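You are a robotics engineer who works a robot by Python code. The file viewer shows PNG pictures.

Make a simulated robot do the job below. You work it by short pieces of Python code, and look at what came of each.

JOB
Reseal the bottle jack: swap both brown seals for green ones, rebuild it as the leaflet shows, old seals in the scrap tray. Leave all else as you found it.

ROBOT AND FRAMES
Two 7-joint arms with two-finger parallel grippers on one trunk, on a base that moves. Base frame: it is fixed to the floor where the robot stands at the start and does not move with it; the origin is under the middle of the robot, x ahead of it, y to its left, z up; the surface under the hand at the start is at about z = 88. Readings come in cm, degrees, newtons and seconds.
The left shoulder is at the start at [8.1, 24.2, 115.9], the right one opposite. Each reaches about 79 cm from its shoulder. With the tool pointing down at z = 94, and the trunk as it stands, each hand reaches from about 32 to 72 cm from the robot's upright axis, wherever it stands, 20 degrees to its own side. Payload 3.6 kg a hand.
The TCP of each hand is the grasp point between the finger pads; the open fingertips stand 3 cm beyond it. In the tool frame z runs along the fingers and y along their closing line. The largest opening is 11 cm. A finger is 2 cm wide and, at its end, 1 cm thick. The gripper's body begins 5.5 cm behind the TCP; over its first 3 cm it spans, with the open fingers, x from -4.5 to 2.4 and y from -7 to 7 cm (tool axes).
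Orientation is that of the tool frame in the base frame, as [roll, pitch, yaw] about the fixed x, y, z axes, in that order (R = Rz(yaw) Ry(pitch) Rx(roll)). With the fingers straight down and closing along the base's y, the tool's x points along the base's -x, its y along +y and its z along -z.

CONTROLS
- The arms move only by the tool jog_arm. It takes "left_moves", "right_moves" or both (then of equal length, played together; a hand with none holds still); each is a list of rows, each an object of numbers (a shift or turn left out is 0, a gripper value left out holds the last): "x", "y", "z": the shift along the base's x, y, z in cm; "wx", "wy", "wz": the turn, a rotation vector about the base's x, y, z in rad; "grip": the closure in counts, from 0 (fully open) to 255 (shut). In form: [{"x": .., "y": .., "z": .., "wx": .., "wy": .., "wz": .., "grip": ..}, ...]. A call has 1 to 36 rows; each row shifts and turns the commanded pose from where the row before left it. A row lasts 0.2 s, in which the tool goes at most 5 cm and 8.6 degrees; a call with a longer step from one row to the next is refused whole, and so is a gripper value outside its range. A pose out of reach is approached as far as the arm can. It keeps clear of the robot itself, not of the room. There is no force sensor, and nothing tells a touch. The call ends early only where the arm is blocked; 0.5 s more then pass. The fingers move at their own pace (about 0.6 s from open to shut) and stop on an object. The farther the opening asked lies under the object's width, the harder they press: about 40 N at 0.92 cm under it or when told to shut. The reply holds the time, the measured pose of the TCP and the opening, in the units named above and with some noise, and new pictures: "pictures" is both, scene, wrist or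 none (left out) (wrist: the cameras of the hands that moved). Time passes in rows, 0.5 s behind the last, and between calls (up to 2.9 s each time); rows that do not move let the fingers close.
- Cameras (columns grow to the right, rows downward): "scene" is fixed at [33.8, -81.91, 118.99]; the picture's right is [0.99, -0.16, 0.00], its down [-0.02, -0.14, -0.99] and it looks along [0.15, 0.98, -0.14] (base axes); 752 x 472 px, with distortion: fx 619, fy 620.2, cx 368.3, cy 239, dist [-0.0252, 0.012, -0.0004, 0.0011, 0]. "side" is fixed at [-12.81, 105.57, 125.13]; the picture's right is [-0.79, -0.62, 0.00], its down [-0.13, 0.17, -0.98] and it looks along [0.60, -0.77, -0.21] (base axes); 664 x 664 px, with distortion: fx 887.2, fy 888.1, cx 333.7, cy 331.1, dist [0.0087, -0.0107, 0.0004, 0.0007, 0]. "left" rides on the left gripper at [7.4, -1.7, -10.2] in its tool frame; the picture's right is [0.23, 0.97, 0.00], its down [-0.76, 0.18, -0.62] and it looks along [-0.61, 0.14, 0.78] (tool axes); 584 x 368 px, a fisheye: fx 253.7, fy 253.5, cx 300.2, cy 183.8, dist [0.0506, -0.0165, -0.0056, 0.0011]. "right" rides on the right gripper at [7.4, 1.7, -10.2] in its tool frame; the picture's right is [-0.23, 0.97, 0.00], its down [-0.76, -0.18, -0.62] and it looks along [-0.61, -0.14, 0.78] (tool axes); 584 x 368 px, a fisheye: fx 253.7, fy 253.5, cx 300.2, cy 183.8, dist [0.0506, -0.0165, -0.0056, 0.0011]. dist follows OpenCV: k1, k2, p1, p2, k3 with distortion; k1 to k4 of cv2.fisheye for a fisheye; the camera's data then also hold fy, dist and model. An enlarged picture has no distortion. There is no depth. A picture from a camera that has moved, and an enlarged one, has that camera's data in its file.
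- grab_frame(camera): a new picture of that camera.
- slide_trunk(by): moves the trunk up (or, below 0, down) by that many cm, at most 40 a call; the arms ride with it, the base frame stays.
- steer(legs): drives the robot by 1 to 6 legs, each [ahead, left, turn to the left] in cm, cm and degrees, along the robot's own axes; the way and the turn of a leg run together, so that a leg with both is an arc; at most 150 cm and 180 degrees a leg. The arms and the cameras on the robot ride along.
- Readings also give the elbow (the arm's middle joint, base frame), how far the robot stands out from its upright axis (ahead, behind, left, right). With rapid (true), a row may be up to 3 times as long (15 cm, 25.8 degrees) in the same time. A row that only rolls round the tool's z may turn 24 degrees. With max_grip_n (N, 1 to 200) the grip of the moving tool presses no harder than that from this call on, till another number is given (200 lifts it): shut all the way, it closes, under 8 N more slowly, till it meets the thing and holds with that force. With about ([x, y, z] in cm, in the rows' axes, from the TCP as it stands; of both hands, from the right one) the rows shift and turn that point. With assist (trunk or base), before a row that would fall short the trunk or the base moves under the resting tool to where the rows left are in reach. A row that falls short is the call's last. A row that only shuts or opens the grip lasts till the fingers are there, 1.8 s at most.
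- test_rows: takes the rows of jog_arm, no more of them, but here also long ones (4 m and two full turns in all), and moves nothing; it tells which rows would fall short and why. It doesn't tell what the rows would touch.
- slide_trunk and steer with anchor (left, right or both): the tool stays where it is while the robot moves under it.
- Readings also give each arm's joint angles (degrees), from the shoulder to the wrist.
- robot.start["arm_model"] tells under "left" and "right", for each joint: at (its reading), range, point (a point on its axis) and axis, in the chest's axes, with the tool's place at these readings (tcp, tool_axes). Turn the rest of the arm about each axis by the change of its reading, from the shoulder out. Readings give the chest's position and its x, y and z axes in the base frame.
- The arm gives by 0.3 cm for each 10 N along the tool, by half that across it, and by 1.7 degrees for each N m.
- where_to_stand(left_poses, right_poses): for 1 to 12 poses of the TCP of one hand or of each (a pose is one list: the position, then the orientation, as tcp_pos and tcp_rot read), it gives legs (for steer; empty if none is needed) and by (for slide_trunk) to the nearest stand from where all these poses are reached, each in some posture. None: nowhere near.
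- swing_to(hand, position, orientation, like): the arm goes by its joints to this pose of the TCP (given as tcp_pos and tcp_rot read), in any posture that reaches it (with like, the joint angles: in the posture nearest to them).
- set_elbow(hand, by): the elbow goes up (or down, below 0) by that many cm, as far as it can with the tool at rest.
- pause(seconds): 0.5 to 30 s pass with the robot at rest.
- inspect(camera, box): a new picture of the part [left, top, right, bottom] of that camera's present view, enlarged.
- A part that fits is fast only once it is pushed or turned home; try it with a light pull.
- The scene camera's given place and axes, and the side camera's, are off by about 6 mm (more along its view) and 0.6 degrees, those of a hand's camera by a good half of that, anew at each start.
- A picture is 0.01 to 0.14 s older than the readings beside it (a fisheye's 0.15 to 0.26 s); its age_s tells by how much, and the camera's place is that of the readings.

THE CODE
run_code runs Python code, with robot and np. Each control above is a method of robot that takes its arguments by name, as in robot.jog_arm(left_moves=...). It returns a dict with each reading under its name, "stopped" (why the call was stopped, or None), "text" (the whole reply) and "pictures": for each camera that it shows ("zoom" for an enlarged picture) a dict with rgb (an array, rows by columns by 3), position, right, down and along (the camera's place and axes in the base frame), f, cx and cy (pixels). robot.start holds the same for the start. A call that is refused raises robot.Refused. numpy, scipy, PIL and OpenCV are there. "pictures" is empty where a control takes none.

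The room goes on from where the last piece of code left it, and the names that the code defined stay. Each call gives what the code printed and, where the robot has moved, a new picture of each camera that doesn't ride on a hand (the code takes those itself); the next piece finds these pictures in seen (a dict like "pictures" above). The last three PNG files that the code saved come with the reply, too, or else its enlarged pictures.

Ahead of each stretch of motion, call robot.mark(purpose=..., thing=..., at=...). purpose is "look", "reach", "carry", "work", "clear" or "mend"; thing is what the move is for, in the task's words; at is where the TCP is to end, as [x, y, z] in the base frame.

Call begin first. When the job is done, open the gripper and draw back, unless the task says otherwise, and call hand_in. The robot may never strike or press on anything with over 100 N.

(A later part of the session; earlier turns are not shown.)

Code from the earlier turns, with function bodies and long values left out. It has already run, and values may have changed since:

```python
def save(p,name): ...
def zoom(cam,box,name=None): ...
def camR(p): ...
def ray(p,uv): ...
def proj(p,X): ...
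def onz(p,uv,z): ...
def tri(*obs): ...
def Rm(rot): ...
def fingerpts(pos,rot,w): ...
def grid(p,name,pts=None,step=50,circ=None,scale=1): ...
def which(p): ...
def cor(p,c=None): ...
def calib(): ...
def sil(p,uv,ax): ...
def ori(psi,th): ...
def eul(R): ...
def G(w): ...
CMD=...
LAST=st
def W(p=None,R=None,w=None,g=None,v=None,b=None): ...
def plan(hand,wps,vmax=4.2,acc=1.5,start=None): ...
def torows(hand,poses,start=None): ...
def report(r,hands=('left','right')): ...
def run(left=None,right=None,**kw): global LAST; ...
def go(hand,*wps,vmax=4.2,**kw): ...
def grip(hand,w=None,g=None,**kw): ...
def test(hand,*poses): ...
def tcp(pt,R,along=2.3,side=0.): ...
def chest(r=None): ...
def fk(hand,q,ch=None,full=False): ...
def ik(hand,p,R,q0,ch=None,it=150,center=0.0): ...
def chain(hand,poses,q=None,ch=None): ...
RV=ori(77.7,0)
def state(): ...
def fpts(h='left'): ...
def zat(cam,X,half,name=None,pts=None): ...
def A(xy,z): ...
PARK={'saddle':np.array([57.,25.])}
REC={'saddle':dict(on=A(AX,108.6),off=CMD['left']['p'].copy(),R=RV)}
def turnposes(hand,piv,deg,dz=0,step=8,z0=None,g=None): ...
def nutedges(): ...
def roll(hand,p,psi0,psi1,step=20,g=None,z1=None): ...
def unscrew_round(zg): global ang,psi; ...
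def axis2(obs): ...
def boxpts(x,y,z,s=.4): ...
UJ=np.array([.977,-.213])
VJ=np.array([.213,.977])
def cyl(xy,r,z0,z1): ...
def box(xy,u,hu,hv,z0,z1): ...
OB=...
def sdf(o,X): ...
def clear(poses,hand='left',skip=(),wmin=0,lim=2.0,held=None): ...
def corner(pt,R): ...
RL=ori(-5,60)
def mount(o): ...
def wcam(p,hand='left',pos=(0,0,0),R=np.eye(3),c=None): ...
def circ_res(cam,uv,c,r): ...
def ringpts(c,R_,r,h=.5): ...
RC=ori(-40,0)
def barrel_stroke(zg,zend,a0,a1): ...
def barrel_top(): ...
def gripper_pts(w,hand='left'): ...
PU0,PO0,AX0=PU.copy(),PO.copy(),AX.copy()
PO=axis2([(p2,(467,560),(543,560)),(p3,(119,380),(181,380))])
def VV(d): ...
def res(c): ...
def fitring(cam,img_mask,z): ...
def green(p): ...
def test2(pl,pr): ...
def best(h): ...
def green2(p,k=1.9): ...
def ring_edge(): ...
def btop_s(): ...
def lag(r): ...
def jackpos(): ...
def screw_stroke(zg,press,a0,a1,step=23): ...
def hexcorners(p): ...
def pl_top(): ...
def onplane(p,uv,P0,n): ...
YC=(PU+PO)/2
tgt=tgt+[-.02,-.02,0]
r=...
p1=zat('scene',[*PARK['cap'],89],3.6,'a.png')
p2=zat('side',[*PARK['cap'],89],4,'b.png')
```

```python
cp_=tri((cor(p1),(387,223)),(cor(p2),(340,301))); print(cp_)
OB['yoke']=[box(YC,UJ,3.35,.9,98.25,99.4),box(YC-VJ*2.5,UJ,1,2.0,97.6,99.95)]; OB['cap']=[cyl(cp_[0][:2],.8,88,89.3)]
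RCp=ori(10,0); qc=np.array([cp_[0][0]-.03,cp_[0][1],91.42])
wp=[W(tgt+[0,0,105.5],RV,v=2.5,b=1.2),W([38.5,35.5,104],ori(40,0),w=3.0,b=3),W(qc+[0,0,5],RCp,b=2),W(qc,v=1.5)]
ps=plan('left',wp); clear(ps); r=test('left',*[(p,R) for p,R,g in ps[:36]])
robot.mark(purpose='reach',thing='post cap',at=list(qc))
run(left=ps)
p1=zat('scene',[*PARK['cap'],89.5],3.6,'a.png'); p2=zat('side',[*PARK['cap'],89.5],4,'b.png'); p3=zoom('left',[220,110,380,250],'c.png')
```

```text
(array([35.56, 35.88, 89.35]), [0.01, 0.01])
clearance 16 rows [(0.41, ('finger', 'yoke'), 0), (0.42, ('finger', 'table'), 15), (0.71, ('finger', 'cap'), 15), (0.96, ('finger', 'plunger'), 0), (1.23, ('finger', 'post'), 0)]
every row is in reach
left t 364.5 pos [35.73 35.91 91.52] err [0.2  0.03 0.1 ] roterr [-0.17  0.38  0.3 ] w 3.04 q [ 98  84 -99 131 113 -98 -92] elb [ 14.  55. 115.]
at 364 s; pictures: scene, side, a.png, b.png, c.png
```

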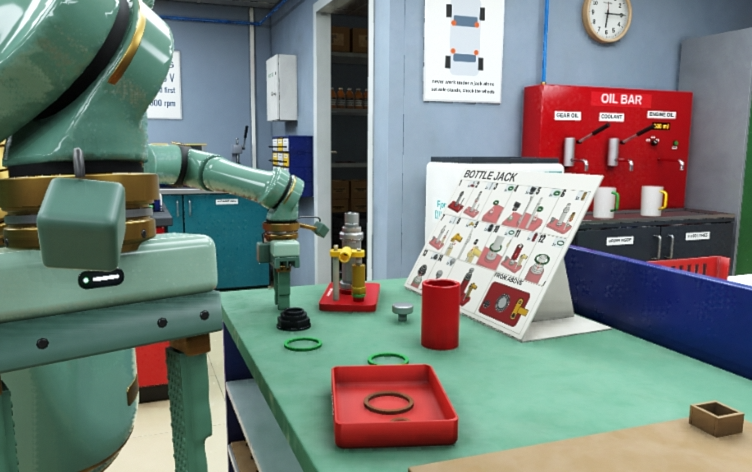

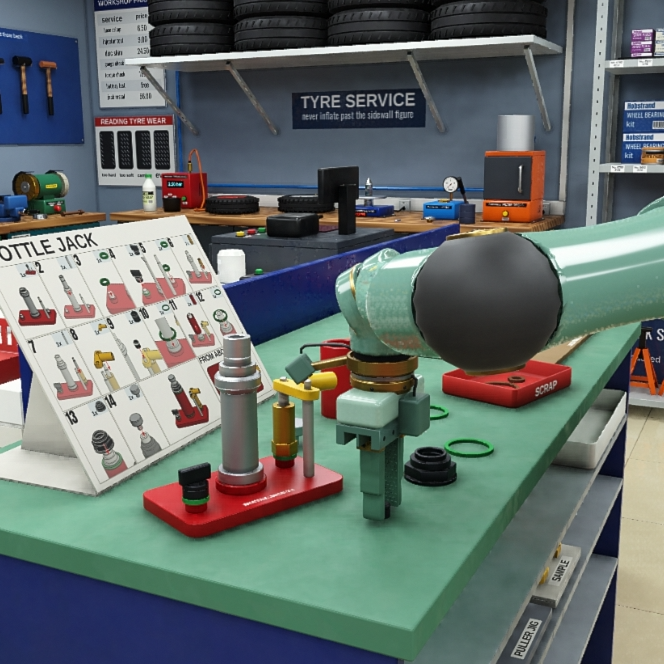

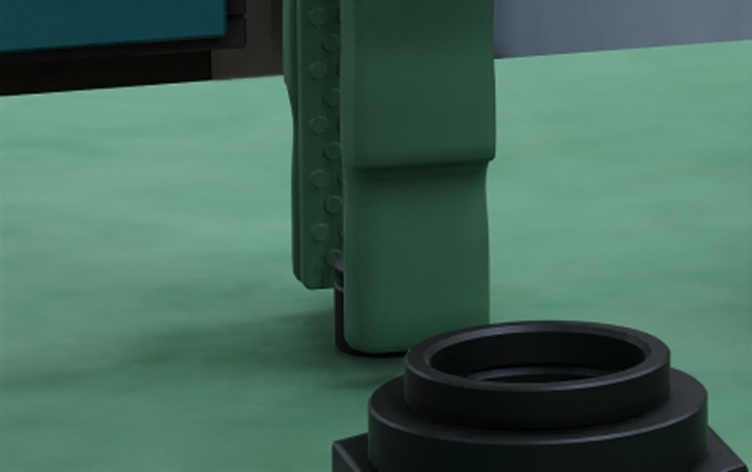

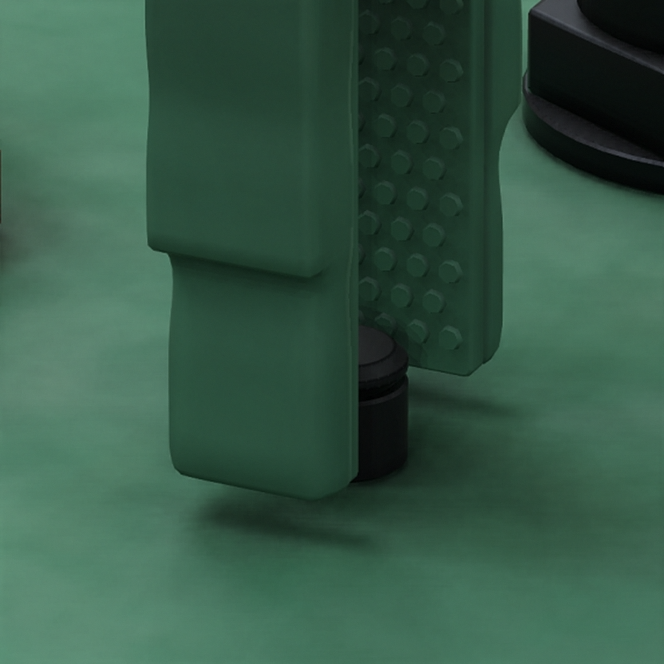

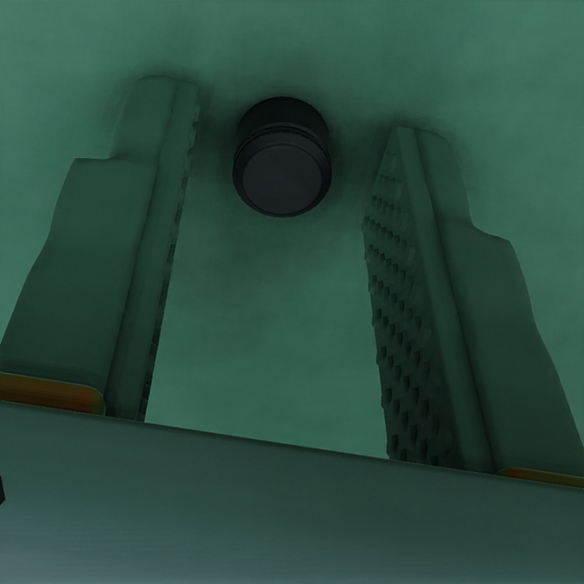

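```python
run(left=[(qc,RCp,G(2.2)),(qc,RCp,255)])
wp=[W(qc+[0,0,6],RCp,v=3,b=2.5),W([41,35.5,105.5],ori(-30,0),b=2.5),W([*PO,105.4],RC,v=2.5,b=.5),W([*PO+[-.03,0],104.2],v=.8)]
ps=plan('left',wp); clear(ps,wmin=1.5,skip=('cap',),held=ringpts([0,0,3.3],np.eye(3),.8)); r=test('left',*[(p,R) for p,R,g in ps[:36]])
robot.mark(purpose='carry',thing='post cap',at=[*PO,103])
run(left=ps)
p1=zat('scene',[*PO0,100.5],4.5,'a.png'); p2=zat('side',[*PO0,100.5],5,'b.png')
```

```text
left t 365.2 pos [35.68 35.91 91.48] err [0.15 0.03 0.06] roterr [-0.17  0.38  0.3 ] w 1.49 q [ 98  84 -99 131 113 -98 -92] elb [ 14.  55. 115.]
clearance 13 rows [(0.45, ('held', 'post'), 12), (0.83, ('held', 'table'), 0), (0.87, ('finger', 'post'), 12), (0.88, ('held', 'yoke'), 12), (1.38, ('finger', 'table'), 0), (1.43, ('finger', 'yoke'), 12)]
every row is in reach
left t 368.3 pos [ 45.82  35.14 104.24] err [-0.09  0.04  0.04] roterr [-0.08  0.06  0.3 ] w 1.48 q [ 108   67  -87  108  139 -123 -136] elb [ 22.  52. 118.]
at 368 s; pictures: scene, side, a.png, b.png
```

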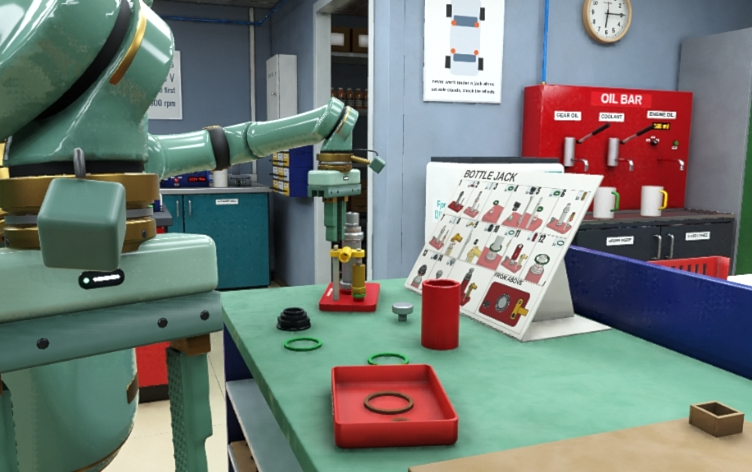

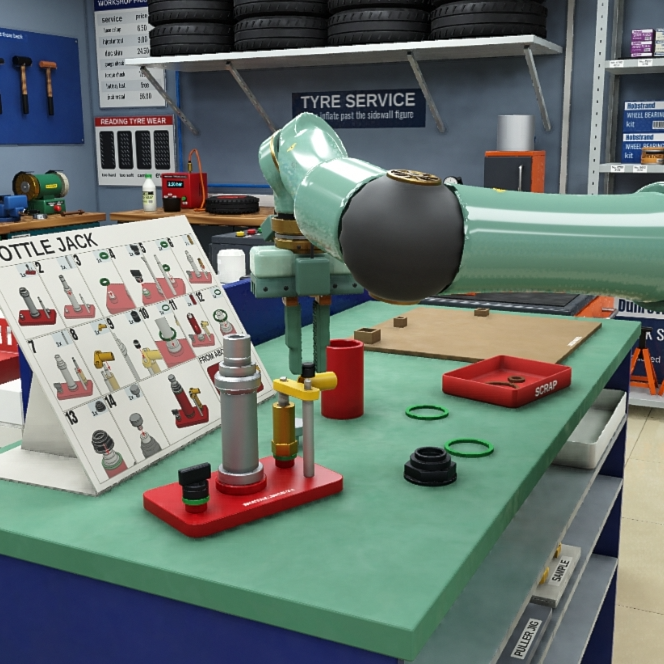

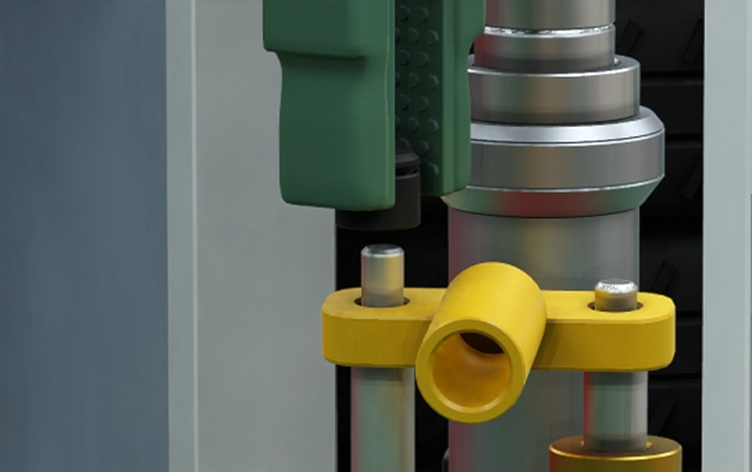

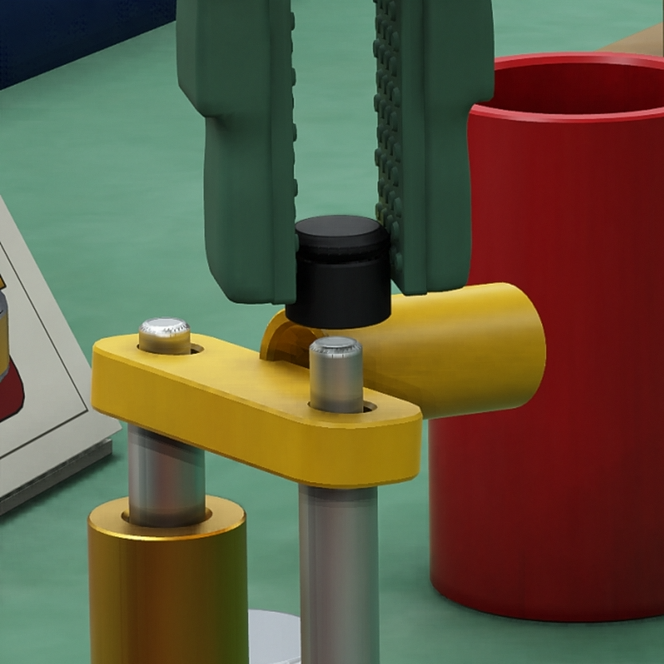

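```python
PC=CMD['left']['p'][:2]+[.085,0]
robot.mark(purpose='work',thing='post cap',at=[*PO,102.85])
r=go('left',W([*PC,104.1],v=.3,b=.03),W([*PC,103.3],v=.3))
p0=zat('side',[*PO0,100.5],5,'c.png')
if r['left_tcp_pos'][2]<103.5: r=go('left',W([*PC,102.1],v=.3))
p1=zat('scene',[*PO0,100.5],4.5,'a.png'); p2=zat('side',[*PO0,100.5],5,'b.png')
```

```text
left t 369.3 pos [ 45.95  35.06 103.31] err [-0.05 -0.04  0.01] roterr [-0.14 -0.01 -0.  ] w 1.48 q [ 107   67  -87  108  138 -122 -137] elb [ 23.  52. 118.]
left t 370.5 pos [ 45.84  35.14 102.88] err [-0.16  0.04  0.78] roterr [ 0.01 -0.14 -0.2 ] w 1.48 q [ 106   67  -87  108  136 -121 -137] elb [ 23.  52. 118.]
at 371 s; pictures: scene, side, c.png, a.png, b.png
```

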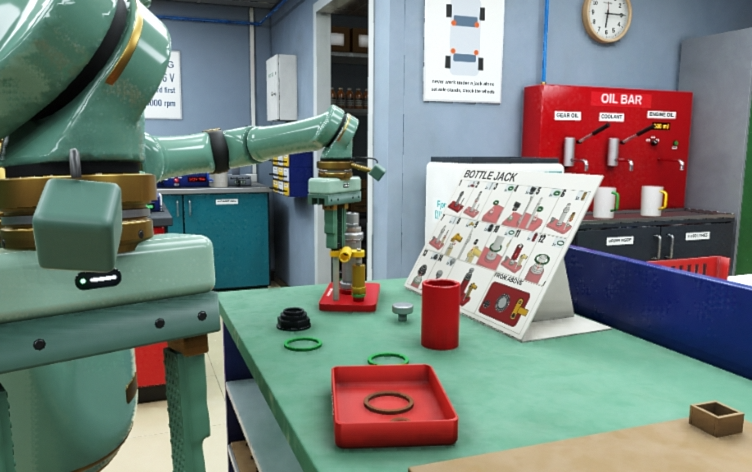

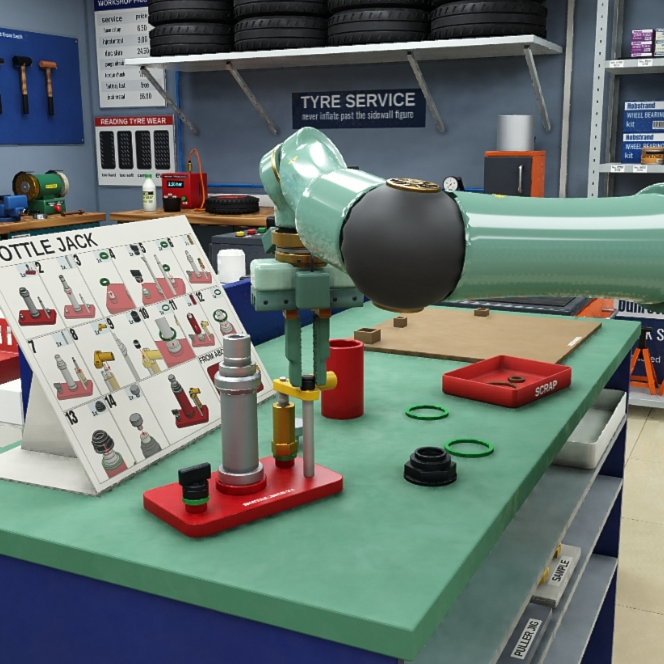

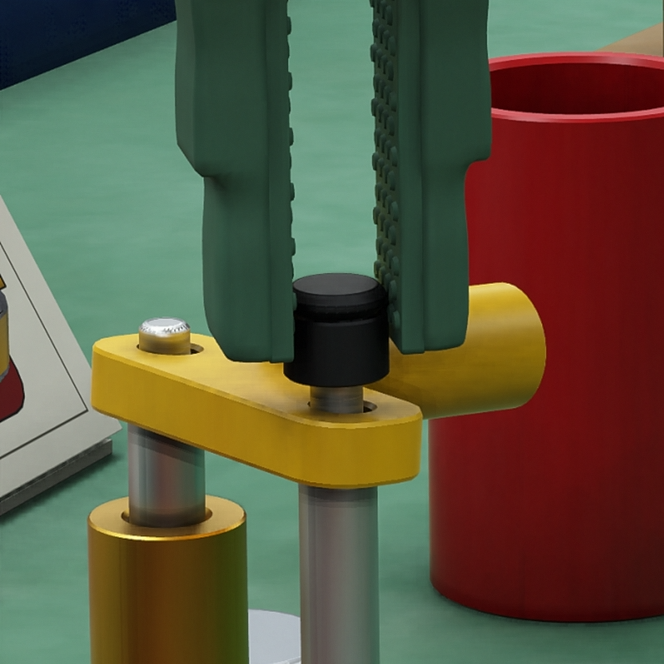

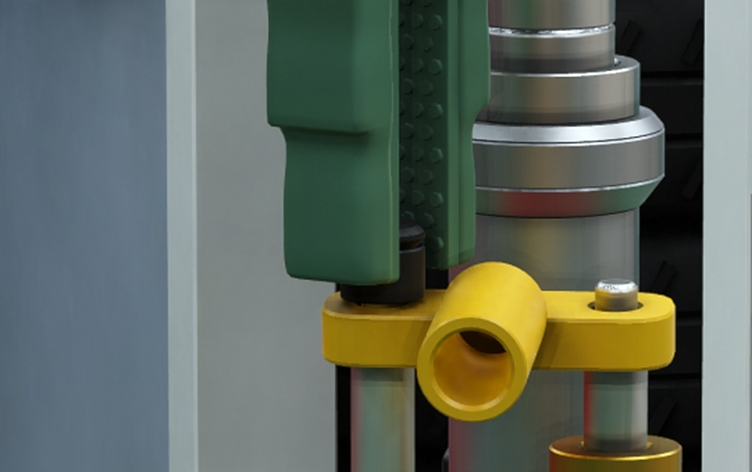

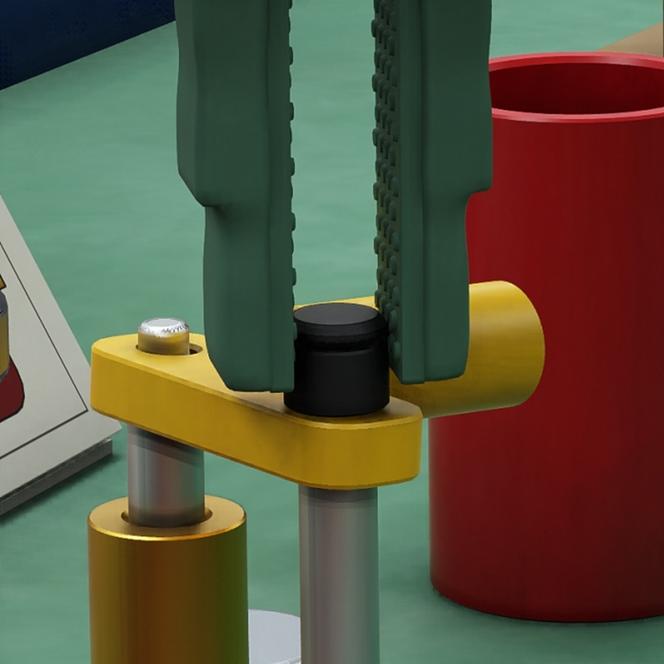

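```python
import inspect as _i
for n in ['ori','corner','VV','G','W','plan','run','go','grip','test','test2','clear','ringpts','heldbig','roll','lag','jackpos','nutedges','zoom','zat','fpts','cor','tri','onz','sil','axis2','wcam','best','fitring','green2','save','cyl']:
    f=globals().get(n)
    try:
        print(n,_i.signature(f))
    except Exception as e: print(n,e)
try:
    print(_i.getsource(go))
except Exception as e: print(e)
print(CMD); print(PARK); print(REC); print(OB.keys())
print({k:v for k,v in LAST.items() if k not in('pictures',)} if isinstance(LAST,dict) else LAST)
p=zat('side',[*PO0,100.5],5,'a.png')
```

```text
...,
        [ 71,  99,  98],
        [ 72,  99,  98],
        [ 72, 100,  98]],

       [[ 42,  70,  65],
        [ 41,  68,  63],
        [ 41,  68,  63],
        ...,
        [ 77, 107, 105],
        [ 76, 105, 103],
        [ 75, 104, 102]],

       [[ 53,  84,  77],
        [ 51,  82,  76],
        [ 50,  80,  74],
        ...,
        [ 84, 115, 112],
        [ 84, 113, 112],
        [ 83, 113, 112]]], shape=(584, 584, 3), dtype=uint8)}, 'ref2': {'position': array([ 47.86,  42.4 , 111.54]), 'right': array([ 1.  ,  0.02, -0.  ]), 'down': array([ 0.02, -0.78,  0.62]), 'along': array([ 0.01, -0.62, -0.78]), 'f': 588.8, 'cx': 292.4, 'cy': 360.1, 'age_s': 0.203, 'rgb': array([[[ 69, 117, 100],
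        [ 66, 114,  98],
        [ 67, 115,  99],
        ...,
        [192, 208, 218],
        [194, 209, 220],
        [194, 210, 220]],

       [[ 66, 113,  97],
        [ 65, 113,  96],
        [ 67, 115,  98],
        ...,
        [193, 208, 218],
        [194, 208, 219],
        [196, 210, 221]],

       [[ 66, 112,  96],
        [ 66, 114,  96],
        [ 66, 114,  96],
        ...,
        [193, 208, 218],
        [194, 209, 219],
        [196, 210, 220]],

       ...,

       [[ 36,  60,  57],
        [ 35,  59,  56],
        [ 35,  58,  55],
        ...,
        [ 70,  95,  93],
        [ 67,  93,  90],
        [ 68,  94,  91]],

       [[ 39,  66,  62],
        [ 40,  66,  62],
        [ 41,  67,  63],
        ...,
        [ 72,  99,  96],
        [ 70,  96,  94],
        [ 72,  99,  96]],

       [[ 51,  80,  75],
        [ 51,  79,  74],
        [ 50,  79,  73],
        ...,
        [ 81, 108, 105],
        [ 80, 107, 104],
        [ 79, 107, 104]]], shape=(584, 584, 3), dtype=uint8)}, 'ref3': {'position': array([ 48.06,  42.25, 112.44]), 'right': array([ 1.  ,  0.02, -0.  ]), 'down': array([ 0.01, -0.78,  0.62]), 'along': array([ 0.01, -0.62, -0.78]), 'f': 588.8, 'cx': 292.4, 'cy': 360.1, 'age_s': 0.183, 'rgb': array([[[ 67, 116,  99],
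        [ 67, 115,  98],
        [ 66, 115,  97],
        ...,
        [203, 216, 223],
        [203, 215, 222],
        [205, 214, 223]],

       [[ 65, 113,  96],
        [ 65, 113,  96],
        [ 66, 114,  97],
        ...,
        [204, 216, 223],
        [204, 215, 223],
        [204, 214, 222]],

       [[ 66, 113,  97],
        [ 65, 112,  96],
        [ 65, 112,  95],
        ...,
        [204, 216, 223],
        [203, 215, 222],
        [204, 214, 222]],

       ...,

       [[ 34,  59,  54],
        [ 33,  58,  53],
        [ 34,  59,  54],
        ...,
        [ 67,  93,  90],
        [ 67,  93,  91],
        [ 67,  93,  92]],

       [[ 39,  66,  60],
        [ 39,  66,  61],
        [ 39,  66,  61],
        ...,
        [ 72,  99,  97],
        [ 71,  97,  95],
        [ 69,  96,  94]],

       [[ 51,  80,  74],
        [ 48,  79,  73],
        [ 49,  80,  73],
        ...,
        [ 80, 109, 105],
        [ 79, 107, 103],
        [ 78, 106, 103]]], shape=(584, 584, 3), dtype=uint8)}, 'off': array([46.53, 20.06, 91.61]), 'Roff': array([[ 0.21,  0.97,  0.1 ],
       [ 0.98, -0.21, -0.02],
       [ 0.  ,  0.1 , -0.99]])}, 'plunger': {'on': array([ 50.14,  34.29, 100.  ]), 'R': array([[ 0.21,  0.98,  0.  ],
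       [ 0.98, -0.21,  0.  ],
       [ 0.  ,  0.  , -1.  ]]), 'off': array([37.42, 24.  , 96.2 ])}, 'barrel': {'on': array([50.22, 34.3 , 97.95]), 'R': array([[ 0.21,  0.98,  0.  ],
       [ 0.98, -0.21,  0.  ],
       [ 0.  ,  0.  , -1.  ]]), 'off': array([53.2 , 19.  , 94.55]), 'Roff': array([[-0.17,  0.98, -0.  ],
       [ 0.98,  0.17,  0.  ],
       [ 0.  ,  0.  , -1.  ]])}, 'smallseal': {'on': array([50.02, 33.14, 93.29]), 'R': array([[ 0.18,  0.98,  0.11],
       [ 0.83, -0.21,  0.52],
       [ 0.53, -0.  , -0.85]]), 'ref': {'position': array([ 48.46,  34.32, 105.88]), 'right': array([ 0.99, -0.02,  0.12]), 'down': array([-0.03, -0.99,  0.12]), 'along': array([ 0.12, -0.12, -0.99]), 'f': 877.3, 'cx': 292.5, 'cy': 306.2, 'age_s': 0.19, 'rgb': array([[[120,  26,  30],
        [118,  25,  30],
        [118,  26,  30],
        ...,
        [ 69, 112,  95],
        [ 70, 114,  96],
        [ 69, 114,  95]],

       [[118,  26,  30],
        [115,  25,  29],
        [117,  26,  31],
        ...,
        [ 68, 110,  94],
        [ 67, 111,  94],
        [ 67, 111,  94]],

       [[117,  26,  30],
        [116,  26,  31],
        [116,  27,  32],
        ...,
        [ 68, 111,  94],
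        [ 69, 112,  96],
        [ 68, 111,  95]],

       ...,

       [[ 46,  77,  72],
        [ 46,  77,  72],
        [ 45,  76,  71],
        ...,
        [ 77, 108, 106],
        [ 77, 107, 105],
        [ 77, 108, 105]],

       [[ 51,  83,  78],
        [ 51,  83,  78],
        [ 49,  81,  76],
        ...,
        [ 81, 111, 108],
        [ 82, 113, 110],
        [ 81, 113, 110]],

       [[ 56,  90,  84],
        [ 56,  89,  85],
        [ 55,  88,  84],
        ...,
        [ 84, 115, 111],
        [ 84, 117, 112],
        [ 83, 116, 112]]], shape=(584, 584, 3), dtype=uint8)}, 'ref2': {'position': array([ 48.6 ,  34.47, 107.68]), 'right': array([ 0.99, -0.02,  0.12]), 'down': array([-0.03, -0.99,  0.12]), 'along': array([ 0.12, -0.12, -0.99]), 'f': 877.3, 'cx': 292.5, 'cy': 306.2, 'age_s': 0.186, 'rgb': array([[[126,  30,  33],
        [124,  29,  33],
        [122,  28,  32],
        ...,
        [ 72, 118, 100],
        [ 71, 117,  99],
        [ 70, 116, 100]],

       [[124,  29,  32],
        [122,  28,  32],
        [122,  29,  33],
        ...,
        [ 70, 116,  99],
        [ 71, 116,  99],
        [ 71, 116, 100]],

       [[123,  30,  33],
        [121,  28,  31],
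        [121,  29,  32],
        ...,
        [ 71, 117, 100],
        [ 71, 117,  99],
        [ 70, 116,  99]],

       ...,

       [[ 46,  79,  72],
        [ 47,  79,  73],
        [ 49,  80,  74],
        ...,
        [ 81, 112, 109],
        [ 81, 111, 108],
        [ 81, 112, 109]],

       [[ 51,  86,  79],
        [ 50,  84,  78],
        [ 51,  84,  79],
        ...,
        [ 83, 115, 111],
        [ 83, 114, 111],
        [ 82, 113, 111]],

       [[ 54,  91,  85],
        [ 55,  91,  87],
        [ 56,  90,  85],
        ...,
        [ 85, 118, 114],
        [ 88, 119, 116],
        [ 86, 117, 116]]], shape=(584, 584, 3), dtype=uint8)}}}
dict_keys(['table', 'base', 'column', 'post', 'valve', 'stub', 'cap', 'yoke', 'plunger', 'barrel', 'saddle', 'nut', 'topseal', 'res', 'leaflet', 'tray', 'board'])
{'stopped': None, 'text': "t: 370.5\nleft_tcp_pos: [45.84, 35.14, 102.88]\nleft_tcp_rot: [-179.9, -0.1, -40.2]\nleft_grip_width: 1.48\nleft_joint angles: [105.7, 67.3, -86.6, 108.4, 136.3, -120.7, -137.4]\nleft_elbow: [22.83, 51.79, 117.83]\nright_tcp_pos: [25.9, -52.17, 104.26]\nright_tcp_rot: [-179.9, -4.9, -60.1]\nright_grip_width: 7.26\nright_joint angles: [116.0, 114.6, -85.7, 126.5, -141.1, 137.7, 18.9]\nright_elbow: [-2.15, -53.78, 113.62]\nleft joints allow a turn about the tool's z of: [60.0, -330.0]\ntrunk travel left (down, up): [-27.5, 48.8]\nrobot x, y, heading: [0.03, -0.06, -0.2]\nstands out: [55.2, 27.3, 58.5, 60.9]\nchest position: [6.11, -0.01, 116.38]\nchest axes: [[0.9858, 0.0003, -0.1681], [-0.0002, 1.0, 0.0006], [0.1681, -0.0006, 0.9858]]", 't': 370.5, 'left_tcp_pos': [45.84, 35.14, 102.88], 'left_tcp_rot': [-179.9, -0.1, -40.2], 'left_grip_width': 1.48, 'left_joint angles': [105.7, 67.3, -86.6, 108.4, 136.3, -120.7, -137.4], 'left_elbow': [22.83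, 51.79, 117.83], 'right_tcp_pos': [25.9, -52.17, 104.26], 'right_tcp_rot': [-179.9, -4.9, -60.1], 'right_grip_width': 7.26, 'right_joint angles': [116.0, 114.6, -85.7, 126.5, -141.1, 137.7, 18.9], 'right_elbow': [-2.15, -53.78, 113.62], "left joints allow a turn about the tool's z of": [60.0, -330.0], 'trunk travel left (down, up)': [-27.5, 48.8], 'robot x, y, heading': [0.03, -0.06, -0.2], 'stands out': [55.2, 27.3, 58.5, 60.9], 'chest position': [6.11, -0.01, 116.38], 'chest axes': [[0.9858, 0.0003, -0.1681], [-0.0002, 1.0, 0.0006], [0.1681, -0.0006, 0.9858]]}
at 371 s; pictures: a.png
```

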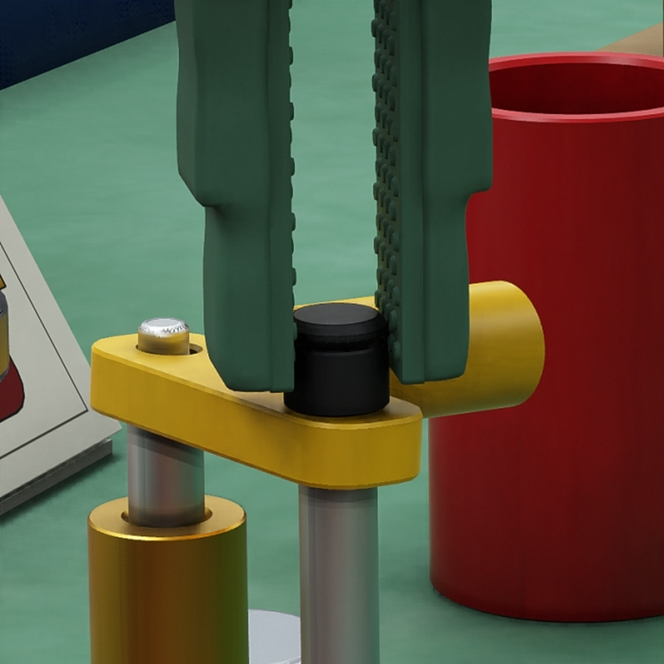

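```python
robot.mark(purpose='work',thing='post cap',at=[46.0,35.1,103.15])
r=go('left',W([46.0,35.1,103.17],RC,v=0.5))
print(r['left_tcp_pos'],r['left_tcp_rot'],r['left_grip_width'],r['stopped'])
p=zat('side',[*PO0,100.5],5,'a.png')
print(jackpos())
```

```text
left t 371.6 pos [ 45.86  35.14 102.88] err [-0.14  0.04 -0.29] roterr [-0.08  0.06  0.  ] w 1.48 q [ 106   67  -87  108  137 -121 -137] elb [ 23.  52. 118.]
[45.86, 35.14, 102.88] [179.9, 0.0, -40.0] 1.48 None
(120, 51)
at 372 s; pictures: scene, side, a.png
```

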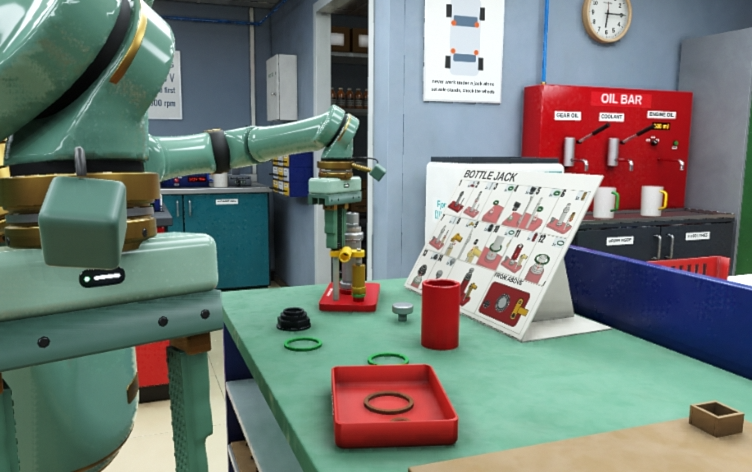

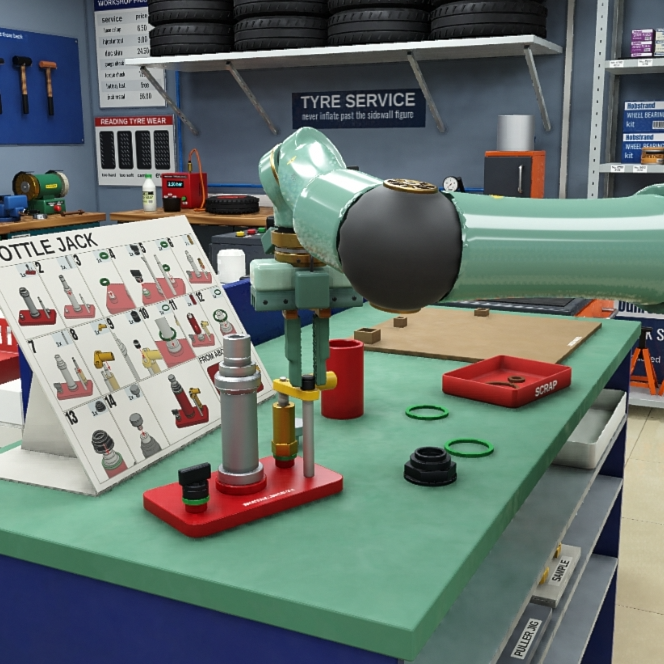

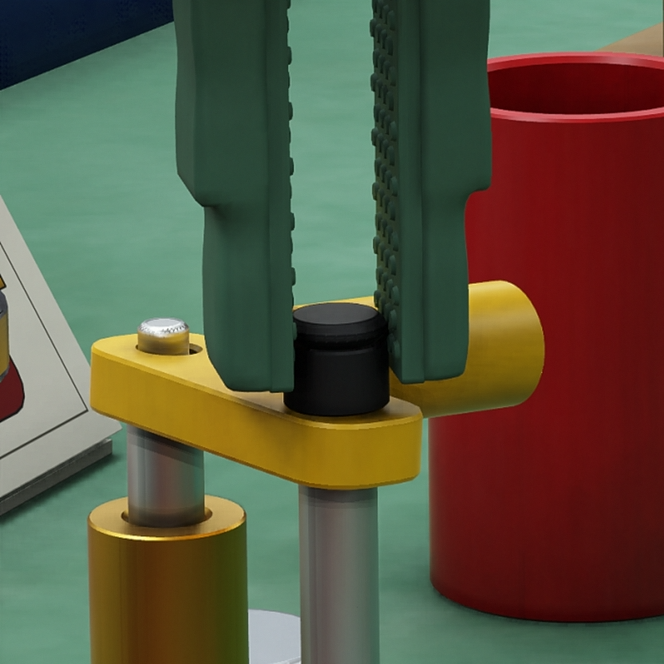

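```python
OB['cap']=[cyl(PO,.8,99.4,100.8)]
pa=zat('scene',[50.5,4.0,88.2],6,'a.png')
pb=zat('side',[50.5,4.0,88.2],6,'b.png')
print(REC['bigseal'])
for ps in (-15,-20,-25,-30):
    Rg=ori(ps,60); P=corner([50.5,4.0,88.05],Rg)
    print(ps,P); 
    print(test('left',([46,33,110],RC),(P+[0,0,6],Rg),(P,Rg)))
```

```text
{'on': array([47.71, 41.91, 92.57]), 'R': array([[ 0.5 , -0.09,  0.86],
       [-0.04, -1.  , -0.08],
       [ 0.87,  0.  , -0.5 ]])}
-15 [48.47  4.54 90.42]
every row is in reach
{'stopped': None, 'text': 'every row is in reach', 'every row is in reach': '', 'pictures': {}}
-20 [48.53  4.72 90.42]
every row is in reach
{'stopped': None, 'text': 'every row is in reach', 'every row is in reach': '', 'pictures': {}}
-25 [48.6   4.89 90.42]
every row is in reach
{'stopped': None, 'text': 'every row is in reach', 'every row is in reach': '', 'pictures': {}}
-30 [48.68  5.05 90.42]
every row is in reach
{'stopped': None, 'text': 'every row is in reach', 'every row is in reach': '', 'pictures': {}}
at 372 s; pictures: scene, side, a.png, b.png
```

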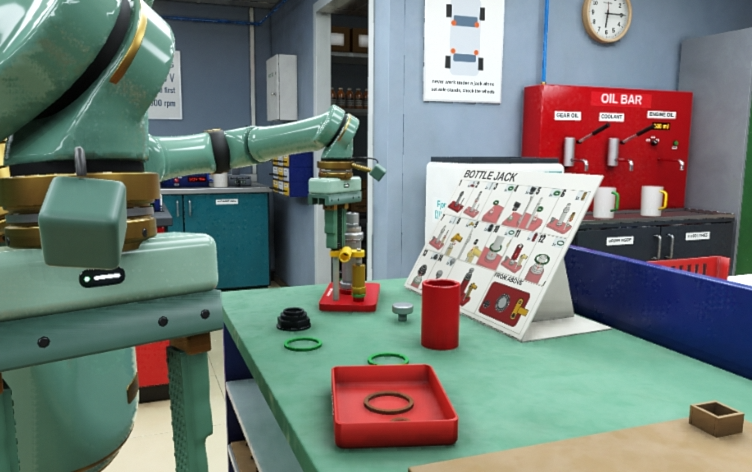

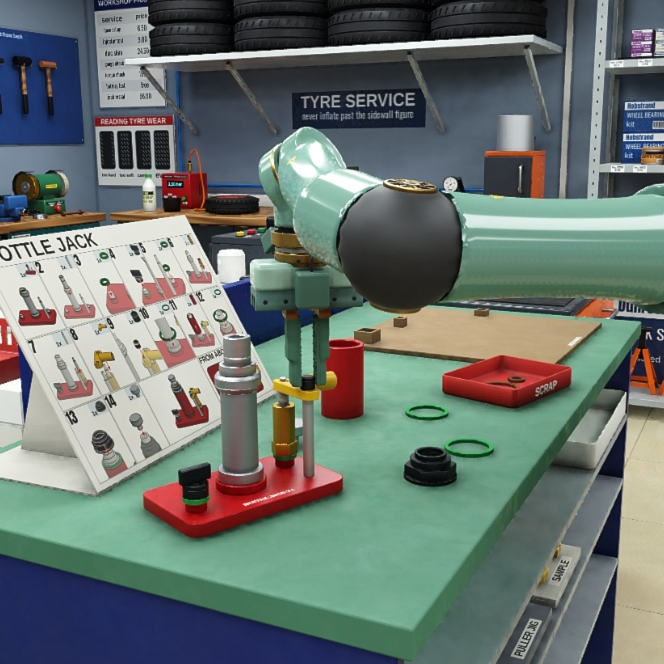

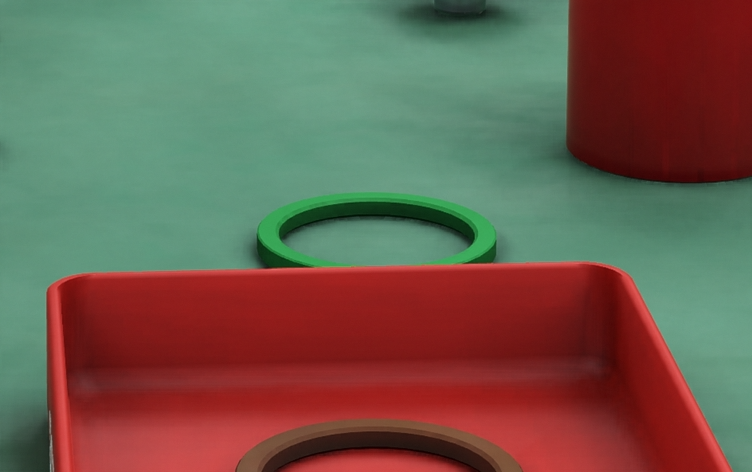

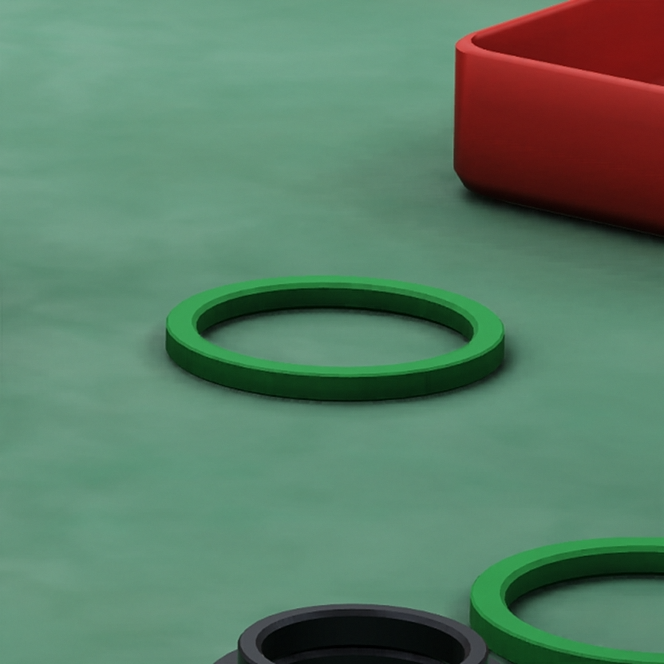

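```python
print(axis2([(pa,(257,235),(496,237)),(pb,(166,333),(505,337))]))
RG=ori(-22,60)
PG=corner([50.5,4.0,88.05],RG)
wps=[W([45.95,35.1,106.0],RC,w=3.2),W([46.5,30,109],ori(-36,8),w=4.5),W([48.3,16,103],ori(-27,42),w=7.2),W(PG+[0,0.3,5.5],ori(-22,59),w=7.2),W(PG+[0,0,2.5],RG,w=7.2)]
ps=plan('left',wps)
print(len(ps)); 
print(clear(ps,'left',skip=('cap',)))
print(ps[0])
```

```text
[50.42  4.04]
13
clearance 13 rows [(0.86, ('finger', 'post'), 0), (1.39, ('finger', 'yoke'), 0)]
None
(array([ 45.98,  35.1 , 104.19]), array([[ 0.77, -0.64,  0.  ],
       [-0.64, -0.77,  0.  ],
       [ 0.  ,  0.  , -1.  ]]), np.float64(220.2174251408419))
at 372 s; pictures: none, as the robot has not moved
```

```python
robot.mark(purpose='clear',thing='post cap',at=[45.95,35.1,106.0])
r=go('left',W([45.92,35.12,102.95],RC,w=3.2))
robot.mark(purpose='reach',thing='large green seal',at=[float(v) for v in corner([50.42,4.04,88.05],RG)])
PG=corner([50.42,4.04,88.05],RG)
wps=[W([45.92,35.1,106.0],RC,w=3.2),W([46.5,30,109],ori(-36,8),w=4.5),W([48.3,16,103],ori(-27,42),w=7.2),W(PG+[0,0.3,5.5],ori(-22,59),w=7.2),W(PG+[0,0,2.0],RG,w=7.2)]
r=go('left',*wps)
pw=robot.grab_frame(camera='left')['pictures']['left']
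save(pw,'a.png')
pb=zat('side',[50.42,4.04,89.2],6,'b.png')
pa=zat('scene',[50.42,4.04,89.2],6,'c.png')
```

```text
left t 372.3 pos [ 45.86  35.05 103.1 ] err [-0.06 -0.07  0.15] roterr [-0.08  0.06 -0.1 ] w 3.18 q [ 106   67  -87  108  137 -121 -137] elb [ 23.  52. 118.]
left t 375.3 pos [48.29  4.79 92.45] err [-0.18 -0.04  0.03] roterr [-0.06  0.13 -0.37] w 7.23 q [ 73  35 -92 128  29 -88 -74] elb [ 32.  40. 103.]
at 375 s; pictures: scene, side, a.png, b.png, c.png
```

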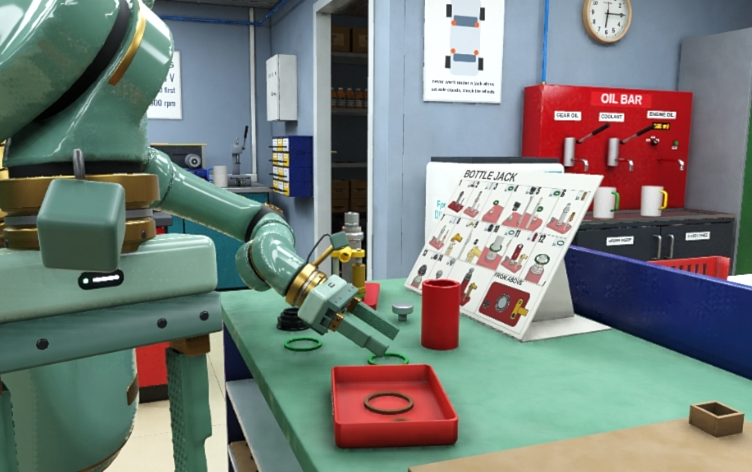

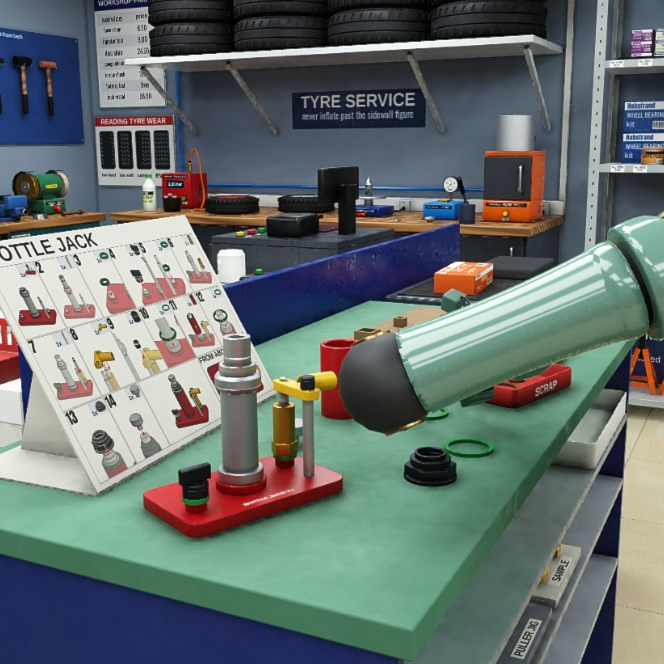

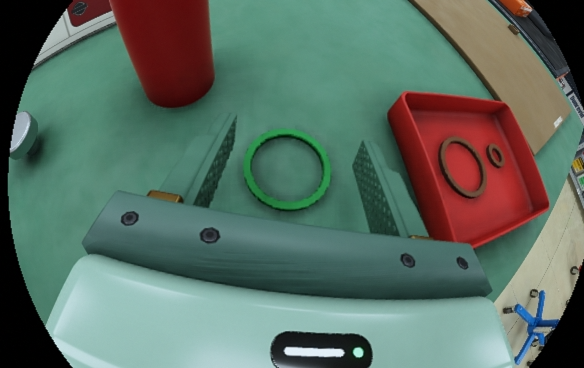

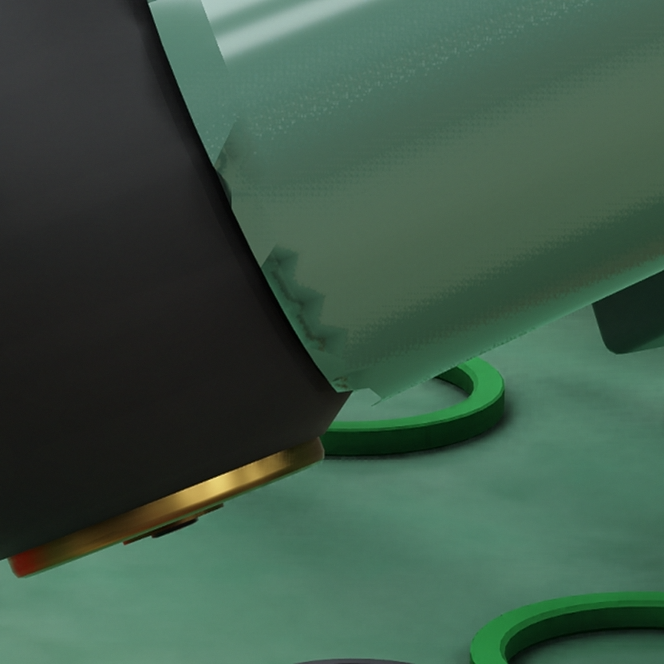

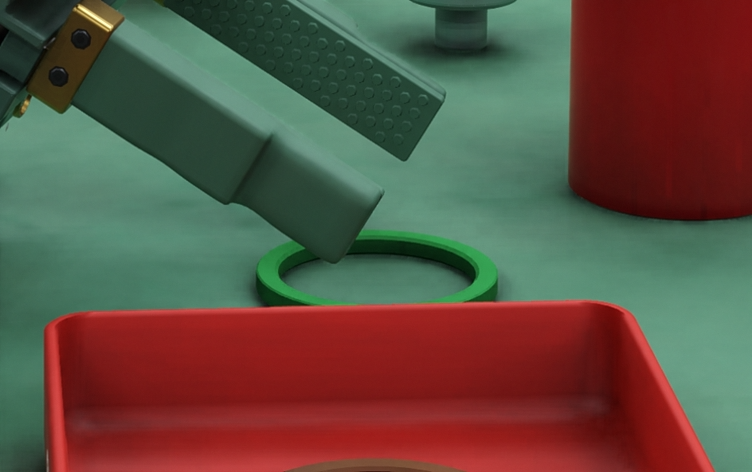

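```python
pz=zoom('left',[222,105,352,235],'a.png')
print(best('left'))
import dis
res=[]
for i in range(3):
    pz=zoom('left',[222,105,352,235],'a.png')
    P=np.array(CMD['left']['p'])+np.array([-0.15,-0.04,0.03])
    c=wcam(pz,'left',best('left'),CMD['left']['R'])
    print(fitring(c,green2(pz,2.0),88.35))
print(robot.start['arm_model']['left'])
```

```text
[48.38  4.81 92.43]
(array([50.42,  4.14,  2.98]), np.float64(0.004534807950928865))
(array([50.42,  4.14,  2.98]), np.float64(0.003976402588321104))
(array([50.42,  4.14,  2.98]), np.float64(0.004258325298245769))
{'at': [80.65, 81.45, -47.35, 124.3, 158.65, -144.27, 101.17], 'range': [[-66.0, 170.0], [-23.0, 147.0], [-147.0, 147.0], [2.0, 144.0], [-164.0, 164.0], [-164.0, 164.0], [-172.0, 172.0]], 'point': [[1.94, 17.36, 0.02], [1.94, 24.17, 0.02], [3.31, 33.42, -0.21], [8.93, 54.7, 0.87], [16.18, 50.94, 6.04], [27.95, 38.25, 15.21], [28.89, 38.25, 9.79]], 'axis': [[0.0, -1.0, 0.0], [0.162, 0.0, 0.9868], [-0.1467, -0.9889, 0.0241], [0.5419, -0.1007, -0.8344], [-0.601, 0.6476, -0.4685], [-0.9229, 0.167, 0.3471], [-0.1715, 0.0, 0.9852]], 'slides': [False, False, False, False, False, False, False], 'tcp': [31.21, 38.25, -3.51], 'tool_axes': [[-0.9852, -0.0009, -0.1715], [-0.0009, 1.0, -0.0001], [0.1715, 0.0, -0.9852]]}
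at 375 s; pictures: a.png
```

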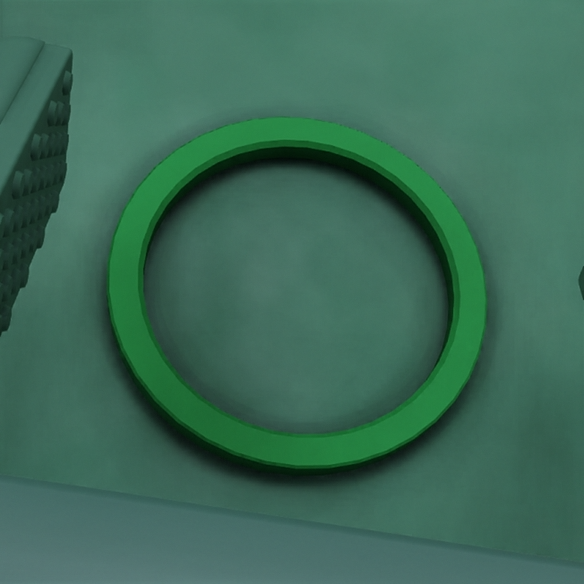

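```python
PG=corner([50.6,4.10,88.05],RG)
robot.mark(purpose='reach',thing='large green seal',at=[float(v) for v in PG])
r=go('left',W(PG,RG,w=6.9,v=1.2))
print(best('left'), PG)
pz=zoom('left',[212,95,372,255],'a.png')
pa=zat('scene',[50.42,4.04,89.2],6,'c.png')
```

```text
left t 376.2 pos [48.74  4.7  90.35] err [ 0.09 -0.19 -0.07] roterr [-0.02  0.22 -0.37] w 6.92 q [ 71  35 -93 126  25 -85 -74] elb [ 32.  40. 103.]
[48.7   4.79 90.38] [48.65  4.89 90.42]
at 376 s; pictures: scene, side, a.png, c.png
```

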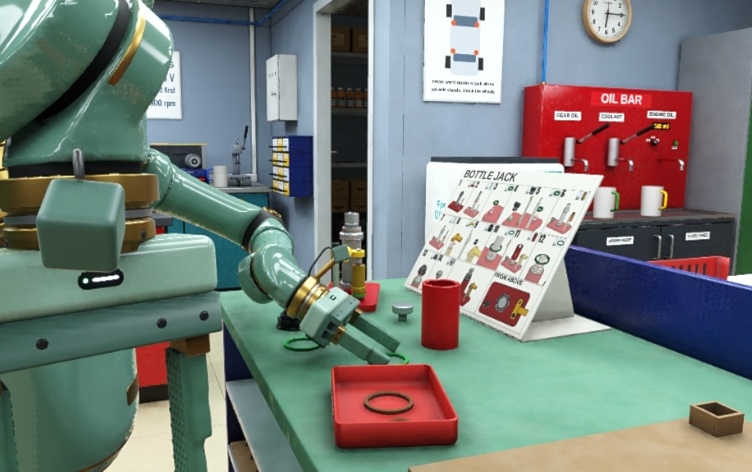

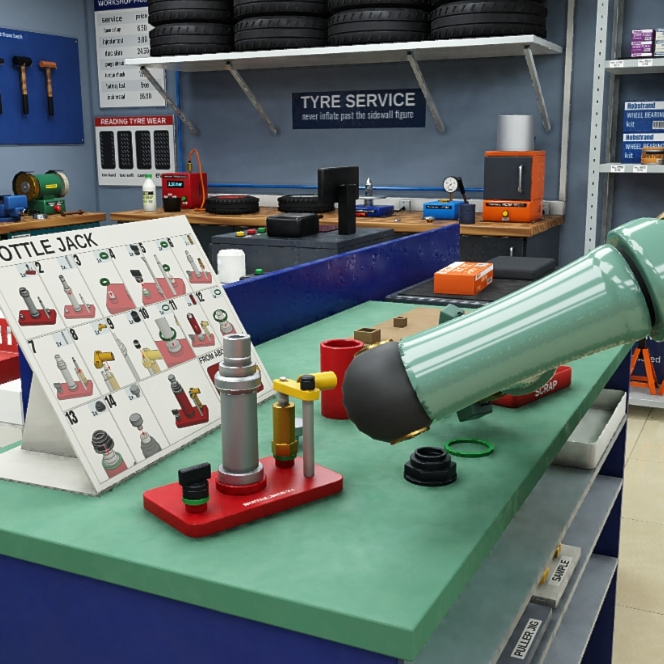

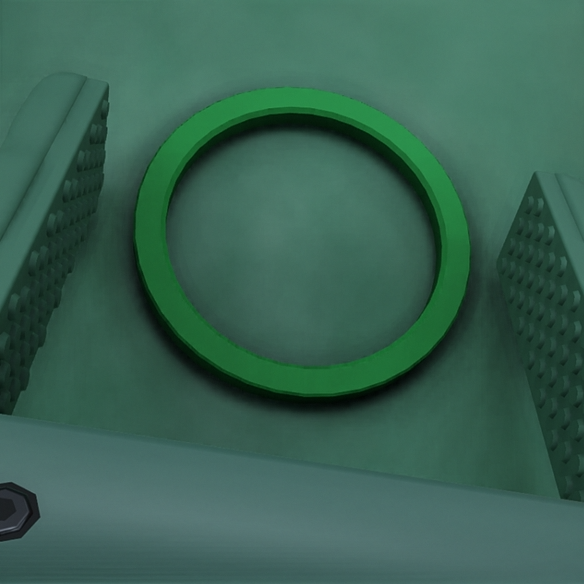

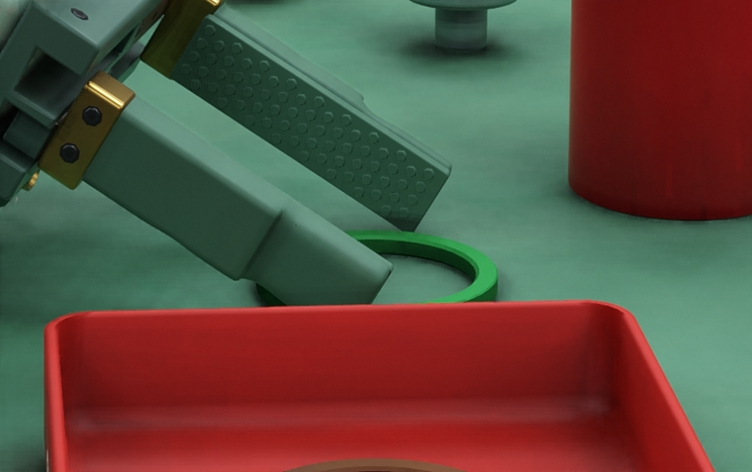

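```python
r=grip('left',g=255)
pz=zoom('left',[212,95,372,255],'a.png')
c=wcam(pz,'left',best('left'),CMD['left']['R'])
print(best('left'),fitring(c,green2(pz,2.0),88.35))
Pgrab=best('left').copy()
robot.mark(purpose='carry',thing='large green seal',at=[float(v) for v in corner([49.85,41.65,90.55],RL)])
r=go('left',W(PG+[0,0,4],RG,v=2))
pz2=zoom('left',[212,95,372,255],'b.png')
pa=zat('scene',[50.42,4.04,92.2],6,'c.png')
```

```text
left t 377.2 pos [48.67  4.89 90.5 ] err [0.02 0.   0.08] roterr [ 0.02  0.32 -0.37] w 5.78 q [ 71  35 -93 126  25 -85 -74] elb [ 32.  40. 102.]
[48.66  4.89 90.46] (array([50.64,  4.09,  3.02]), np.float64(0.012367168880312196))
left t 378.4 pos [48.76  4.95 94.44] err [0.11 0.06 0.02] roterr [ 0.02  0.32 -0.27] w 5.78 q [ 75  36 -90 130  33 -89 -75] elb [ 33.  40. 104.]
at 378 s; pictures: scene, side, a.png, b.png, c.png
```

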